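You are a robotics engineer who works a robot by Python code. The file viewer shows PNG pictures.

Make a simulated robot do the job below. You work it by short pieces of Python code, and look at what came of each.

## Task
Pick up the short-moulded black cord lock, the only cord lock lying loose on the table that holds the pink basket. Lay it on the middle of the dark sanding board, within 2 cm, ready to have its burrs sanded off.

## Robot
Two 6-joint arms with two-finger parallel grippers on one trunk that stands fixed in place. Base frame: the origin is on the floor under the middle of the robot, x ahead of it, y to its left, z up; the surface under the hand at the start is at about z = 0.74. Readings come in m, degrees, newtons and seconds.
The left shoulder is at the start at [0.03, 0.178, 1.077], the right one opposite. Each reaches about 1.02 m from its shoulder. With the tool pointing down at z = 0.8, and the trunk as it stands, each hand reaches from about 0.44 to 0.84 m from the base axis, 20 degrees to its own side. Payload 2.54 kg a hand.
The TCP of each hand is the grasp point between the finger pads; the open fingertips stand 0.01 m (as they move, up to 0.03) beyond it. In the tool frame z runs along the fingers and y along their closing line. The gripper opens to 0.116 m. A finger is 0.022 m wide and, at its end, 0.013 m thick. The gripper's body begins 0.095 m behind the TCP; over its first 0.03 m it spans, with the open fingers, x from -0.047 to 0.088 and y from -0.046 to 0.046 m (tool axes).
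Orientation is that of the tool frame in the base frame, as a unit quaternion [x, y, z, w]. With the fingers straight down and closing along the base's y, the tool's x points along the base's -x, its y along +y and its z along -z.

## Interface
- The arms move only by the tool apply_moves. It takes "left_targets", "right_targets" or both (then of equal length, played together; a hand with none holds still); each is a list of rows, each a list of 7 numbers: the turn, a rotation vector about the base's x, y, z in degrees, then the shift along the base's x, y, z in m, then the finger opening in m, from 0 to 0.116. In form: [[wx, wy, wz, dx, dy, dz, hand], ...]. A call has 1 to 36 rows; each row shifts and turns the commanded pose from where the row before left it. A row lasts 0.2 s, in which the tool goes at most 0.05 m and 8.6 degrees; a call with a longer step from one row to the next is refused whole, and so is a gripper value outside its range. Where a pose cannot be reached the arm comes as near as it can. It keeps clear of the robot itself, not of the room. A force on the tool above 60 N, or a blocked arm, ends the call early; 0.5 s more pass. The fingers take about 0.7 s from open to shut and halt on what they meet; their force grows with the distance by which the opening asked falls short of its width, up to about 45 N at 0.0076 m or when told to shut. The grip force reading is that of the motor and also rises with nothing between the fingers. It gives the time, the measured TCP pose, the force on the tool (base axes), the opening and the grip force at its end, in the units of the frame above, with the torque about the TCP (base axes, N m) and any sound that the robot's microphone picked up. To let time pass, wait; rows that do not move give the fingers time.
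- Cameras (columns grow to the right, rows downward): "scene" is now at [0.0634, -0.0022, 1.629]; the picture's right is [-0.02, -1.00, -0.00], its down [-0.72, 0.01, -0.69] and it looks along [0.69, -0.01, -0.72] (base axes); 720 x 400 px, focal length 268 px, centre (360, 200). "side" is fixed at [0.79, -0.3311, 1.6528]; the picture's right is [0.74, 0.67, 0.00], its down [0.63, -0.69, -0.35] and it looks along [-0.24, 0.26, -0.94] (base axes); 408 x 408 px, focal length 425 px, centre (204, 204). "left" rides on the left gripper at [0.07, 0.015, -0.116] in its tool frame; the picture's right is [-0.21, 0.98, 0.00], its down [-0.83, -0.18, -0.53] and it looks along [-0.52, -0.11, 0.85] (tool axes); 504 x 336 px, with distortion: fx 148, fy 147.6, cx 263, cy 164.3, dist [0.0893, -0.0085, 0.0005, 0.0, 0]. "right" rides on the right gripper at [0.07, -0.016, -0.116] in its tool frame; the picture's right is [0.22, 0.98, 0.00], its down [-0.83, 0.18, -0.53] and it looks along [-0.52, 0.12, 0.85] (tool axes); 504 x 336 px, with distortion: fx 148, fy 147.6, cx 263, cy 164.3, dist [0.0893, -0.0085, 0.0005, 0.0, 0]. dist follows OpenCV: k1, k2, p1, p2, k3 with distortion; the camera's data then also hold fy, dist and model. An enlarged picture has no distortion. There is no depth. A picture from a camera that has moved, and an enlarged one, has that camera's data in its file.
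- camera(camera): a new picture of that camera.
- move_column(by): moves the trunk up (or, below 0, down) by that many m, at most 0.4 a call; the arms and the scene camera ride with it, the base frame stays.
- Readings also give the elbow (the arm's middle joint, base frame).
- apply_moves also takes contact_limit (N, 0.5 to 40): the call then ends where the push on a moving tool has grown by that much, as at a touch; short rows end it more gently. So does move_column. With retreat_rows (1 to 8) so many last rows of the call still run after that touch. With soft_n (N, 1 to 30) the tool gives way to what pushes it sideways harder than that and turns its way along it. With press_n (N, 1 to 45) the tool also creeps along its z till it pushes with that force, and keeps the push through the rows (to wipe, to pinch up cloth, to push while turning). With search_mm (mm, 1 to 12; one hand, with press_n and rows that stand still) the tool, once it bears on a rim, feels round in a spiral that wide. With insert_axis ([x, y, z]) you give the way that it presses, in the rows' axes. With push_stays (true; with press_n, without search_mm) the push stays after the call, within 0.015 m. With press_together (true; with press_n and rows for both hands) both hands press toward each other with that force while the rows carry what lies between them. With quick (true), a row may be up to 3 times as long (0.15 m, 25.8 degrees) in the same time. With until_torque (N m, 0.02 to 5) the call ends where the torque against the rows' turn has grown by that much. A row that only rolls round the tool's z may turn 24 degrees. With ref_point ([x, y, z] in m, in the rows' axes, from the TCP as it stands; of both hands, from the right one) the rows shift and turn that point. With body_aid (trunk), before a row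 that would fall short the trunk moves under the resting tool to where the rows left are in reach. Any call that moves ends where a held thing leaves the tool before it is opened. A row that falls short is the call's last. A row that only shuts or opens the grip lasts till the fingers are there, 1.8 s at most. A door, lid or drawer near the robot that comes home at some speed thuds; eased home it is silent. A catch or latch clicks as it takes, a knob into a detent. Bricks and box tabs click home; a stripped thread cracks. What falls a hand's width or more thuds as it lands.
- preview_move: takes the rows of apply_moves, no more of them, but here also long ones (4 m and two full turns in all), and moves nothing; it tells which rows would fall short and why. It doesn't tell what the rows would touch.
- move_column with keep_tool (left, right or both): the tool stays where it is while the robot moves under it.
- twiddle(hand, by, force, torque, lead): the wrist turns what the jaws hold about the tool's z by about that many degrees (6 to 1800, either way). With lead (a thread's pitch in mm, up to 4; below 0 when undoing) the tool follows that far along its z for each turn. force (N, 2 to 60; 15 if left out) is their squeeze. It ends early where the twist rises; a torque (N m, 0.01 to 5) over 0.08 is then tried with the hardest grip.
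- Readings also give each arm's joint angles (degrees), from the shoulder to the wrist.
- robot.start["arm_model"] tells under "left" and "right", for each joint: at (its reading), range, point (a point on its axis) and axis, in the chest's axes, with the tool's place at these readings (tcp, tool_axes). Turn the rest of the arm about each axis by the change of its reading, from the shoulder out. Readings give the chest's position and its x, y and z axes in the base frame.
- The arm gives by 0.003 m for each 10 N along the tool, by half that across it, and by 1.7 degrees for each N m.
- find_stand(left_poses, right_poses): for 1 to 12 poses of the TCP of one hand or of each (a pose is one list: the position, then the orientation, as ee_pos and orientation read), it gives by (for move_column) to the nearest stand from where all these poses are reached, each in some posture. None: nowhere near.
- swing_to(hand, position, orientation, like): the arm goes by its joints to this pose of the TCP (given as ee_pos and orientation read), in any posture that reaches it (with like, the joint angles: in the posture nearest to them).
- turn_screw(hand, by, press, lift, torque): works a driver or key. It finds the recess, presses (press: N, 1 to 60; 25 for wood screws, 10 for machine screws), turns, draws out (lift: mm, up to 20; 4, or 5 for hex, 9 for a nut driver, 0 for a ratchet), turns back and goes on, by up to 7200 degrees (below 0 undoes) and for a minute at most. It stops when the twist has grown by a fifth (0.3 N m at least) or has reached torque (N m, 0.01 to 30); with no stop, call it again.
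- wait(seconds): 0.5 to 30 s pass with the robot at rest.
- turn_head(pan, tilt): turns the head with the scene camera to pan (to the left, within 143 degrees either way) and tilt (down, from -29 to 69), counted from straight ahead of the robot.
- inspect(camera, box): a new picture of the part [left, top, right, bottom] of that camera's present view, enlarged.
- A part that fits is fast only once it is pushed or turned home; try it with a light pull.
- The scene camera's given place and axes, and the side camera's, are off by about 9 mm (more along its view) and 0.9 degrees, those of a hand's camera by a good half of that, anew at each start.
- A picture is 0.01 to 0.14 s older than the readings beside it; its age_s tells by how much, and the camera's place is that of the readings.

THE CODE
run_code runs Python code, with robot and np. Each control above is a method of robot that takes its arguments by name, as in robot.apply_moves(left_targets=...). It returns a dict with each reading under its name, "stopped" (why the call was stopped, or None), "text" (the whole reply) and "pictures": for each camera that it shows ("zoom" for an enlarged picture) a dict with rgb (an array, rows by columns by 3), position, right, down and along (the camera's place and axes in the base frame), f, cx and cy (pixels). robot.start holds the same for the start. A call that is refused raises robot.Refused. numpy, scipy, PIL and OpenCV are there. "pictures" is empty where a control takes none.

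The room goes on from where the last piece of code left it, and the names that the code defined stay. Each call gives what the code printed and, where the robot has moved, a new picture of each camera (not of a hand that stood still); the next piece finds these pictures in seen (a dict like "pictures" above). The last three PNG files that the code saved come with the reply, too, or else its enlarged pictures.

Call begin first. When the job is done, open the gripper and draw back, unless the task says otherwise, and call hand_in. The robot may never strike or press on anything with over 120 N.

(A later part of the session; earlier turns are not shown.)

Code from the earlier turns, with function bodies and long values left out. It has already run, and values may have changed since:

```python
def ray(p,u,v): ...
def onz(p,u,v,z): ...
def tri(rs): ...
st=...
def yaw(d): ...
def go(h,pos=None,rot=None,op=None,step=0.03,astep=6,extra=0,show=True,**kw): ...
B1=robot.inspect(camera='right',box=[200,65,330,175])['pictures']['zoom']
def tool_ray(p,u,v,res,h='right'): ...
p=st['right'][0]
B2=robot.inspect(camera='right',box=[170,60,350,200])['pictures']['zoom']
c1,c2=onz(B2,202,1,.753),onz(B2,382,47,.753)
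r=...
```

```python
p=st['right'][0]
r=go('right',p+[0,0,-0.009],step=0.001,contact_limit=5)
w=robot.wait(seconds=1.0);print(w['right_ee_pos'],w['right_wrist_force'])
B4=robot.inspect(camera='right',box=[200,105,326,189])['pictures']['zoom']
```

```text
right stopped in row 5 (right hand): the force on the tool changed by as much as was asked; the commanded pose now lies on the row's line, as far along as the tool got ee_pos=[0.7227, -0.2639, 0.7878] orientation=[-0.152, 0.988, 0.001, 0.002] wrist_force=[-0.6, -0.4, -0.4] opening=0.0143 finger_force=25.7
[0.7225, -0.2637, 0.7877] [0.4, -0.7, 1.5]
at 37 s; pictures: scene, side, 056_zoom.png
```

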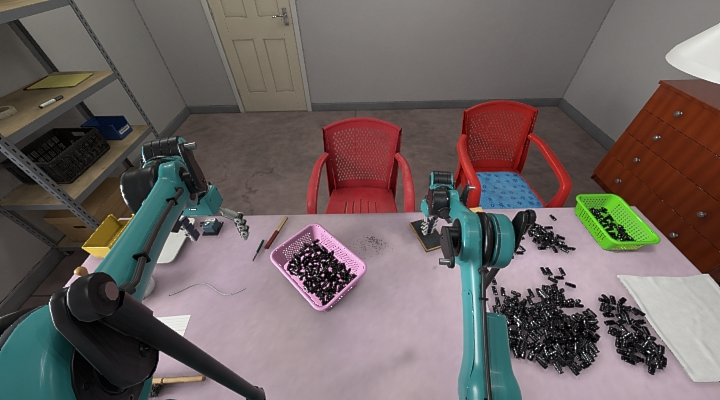

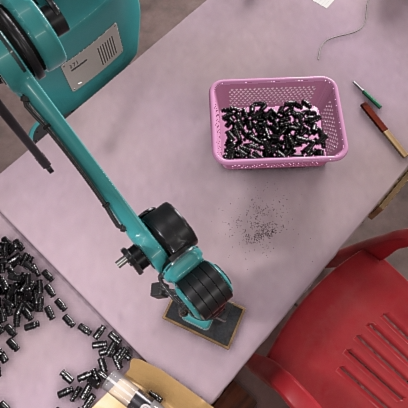

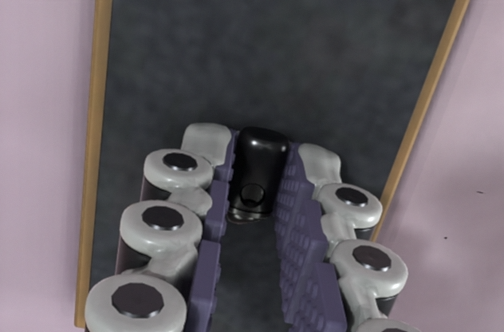

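```python
for o in (0.014,0.019,0.026,0.036):
    r=go('right',op=o,extra=1)
B5=robot.inspect(camera='right',box=[200,105,326,189])['pictures']['zoom']
p=st['right'][0]
r=go('right',p+[0,0,0.03],step=0.008)
r=go('right',p+[0,0,0.11],op=0.06,step=0.02,extra=2)
B6=robot.inspect(camera='right',box=[190,60,350,180])['pictures']['zoom']
```

```text
right None ee_pos=[0.7223, -0.2634, 0.7877] orientation=[-0.153, 0.988, -0.001, 0.0] wrist_force=[-0.4, -0.1, -0.3] opening=0.0143 finger_force=2.7
right None ee_pos=[0.7216, -0.2642, 0.7878] orientation=[-0.152, 0.988, -0.001, 0.004] wrist_force=[-0.2, 0.5, -0.2] opening=0.0197 finger_force=0.0
right None ee_pos=[0.7215, -0.264, 0.7882] orientation=[-0.152, 0.988, -0.001, 0.004] wrist_force=[0.2, 0.2, 0.1] opening=0.0255 finger_force=0.1
right None ee_pos=[0.7229, -0.2649, 0.788] orientation=[-0.152, 0.988, -0.001, 0.003] wrist_force=[0.3, 0.1, -0.2] opening=0.0354 finger_force=0.0
right None ee_pos=[0.7221, -0.2643, 0.8171] orientation=[-0.152, 0.988, -0.001, 0.003] wrist_force=[-0.5, 0.4, 0.0] opening=0.0354 finger_force=0.5
right None ee_pos=[0.7227, -0.2632, 0.8972] orientation=[-0.152, 0.988, -0.001, 0.002] wrist_force=[0.6, -0.2, -0.4] opening=0.0605 finger_force=0.2
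at 43 s; pictures: scene, right, side, 062_zoom.png, 065_zoom.png
```

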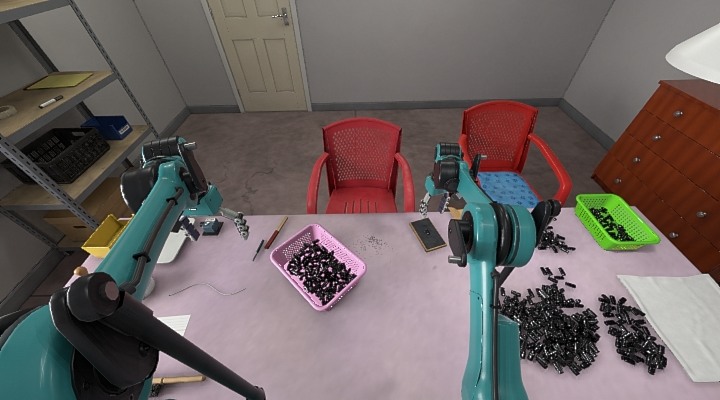

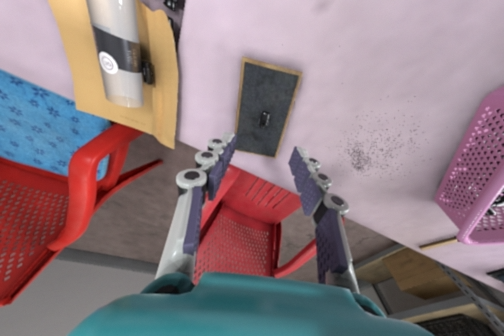

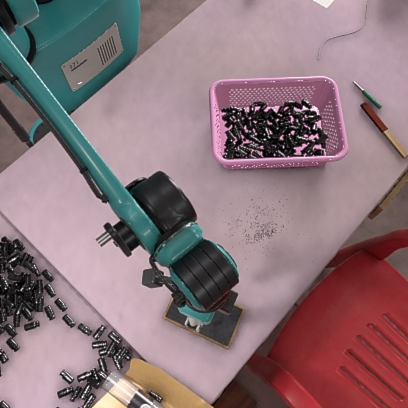

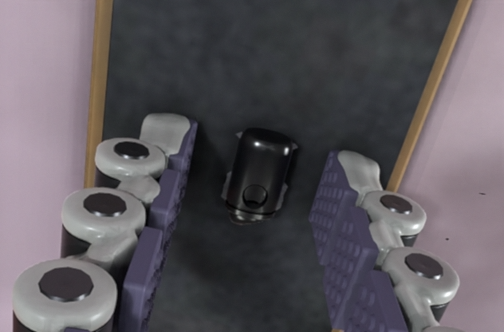

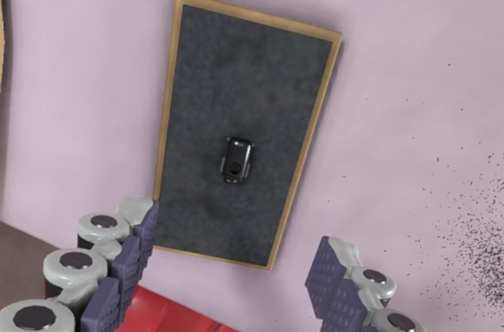

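```python
r=go('right',[0.70,-0.27,1.0],yaw(0),0.116)
r=go('right',[0.46,-0.285,1.02],extra=2)
robot.wait(seconds=2)
F=robot.inspect(camera='side',box=[150,262,260,372])['pictures']['zoom']
F2=robot.inspect(camera='scene',box=[255,195,475,320])['pictures']['zoom']
cs=np.array([onz(B6,*q,.756) for q in [(184,3),(332,41),(267,266)]])
print('board mid',(cs[0]+cs[2])/2,'lock',onz(B6,236,160,.762))
```

```text
right None ee_pos=[0.6995, -0.2698, 1.0004] orientation=[-0.001, 1.0, -0.002, 0.001] wrist_force=[0.1, 0.3, 0.3] opening=0.1162 finger_force=0.0
right None ee_pos=[0.4591, -0.2853, 1.0182] orientation=[-0.001, 1.0, -0.002, 0.002] wrist_force=[0.1, 0.8, 0.2] opening=0.1162 finger_force=0.0
board mid [ 0.7203 -0.2662  0.756 ] lock [ 0.72   -0.2637  0.762 ]
at 48 s; pictures: scene, right, side, 070_zoom.png, 071_zoom.png
```

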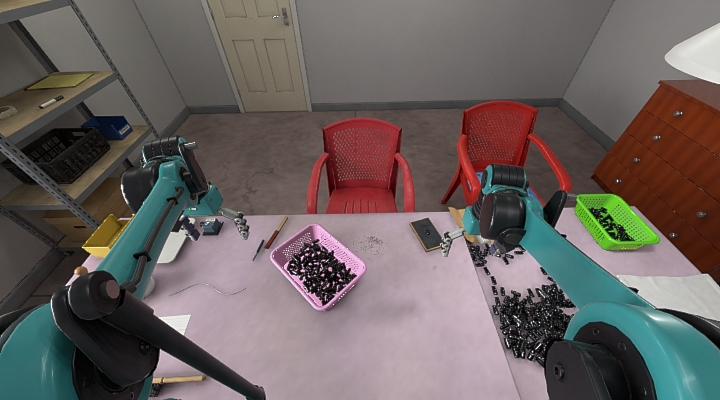

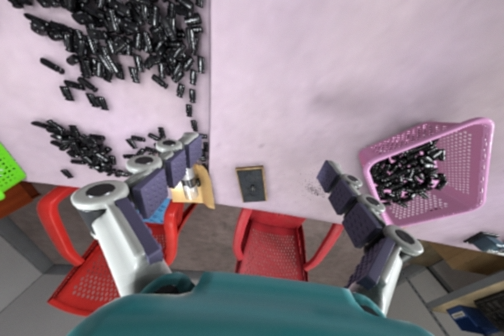

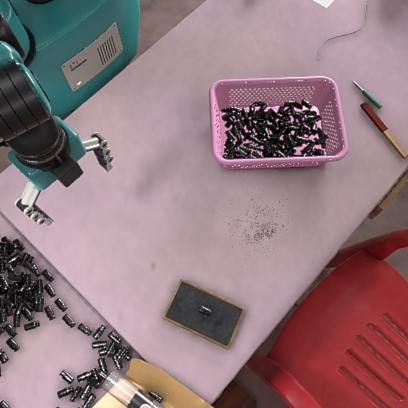

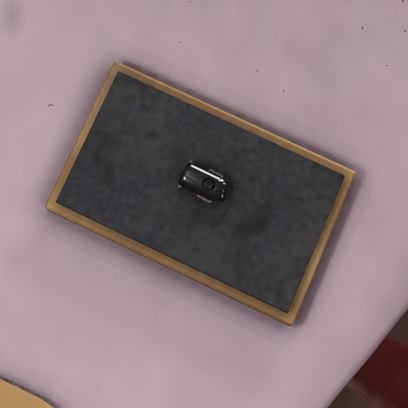

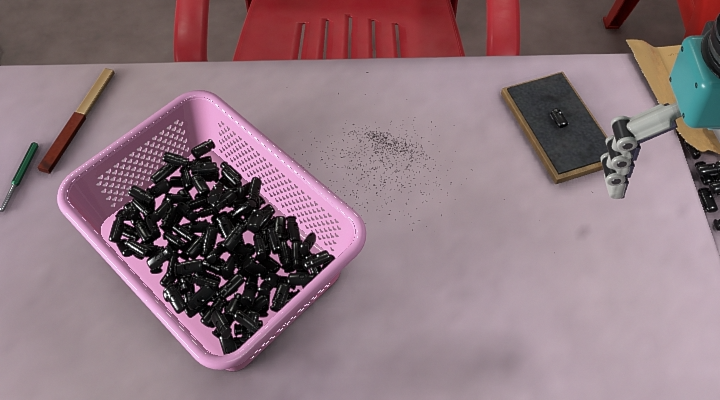

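Request:
hand_in()

```text
Handed in.
```

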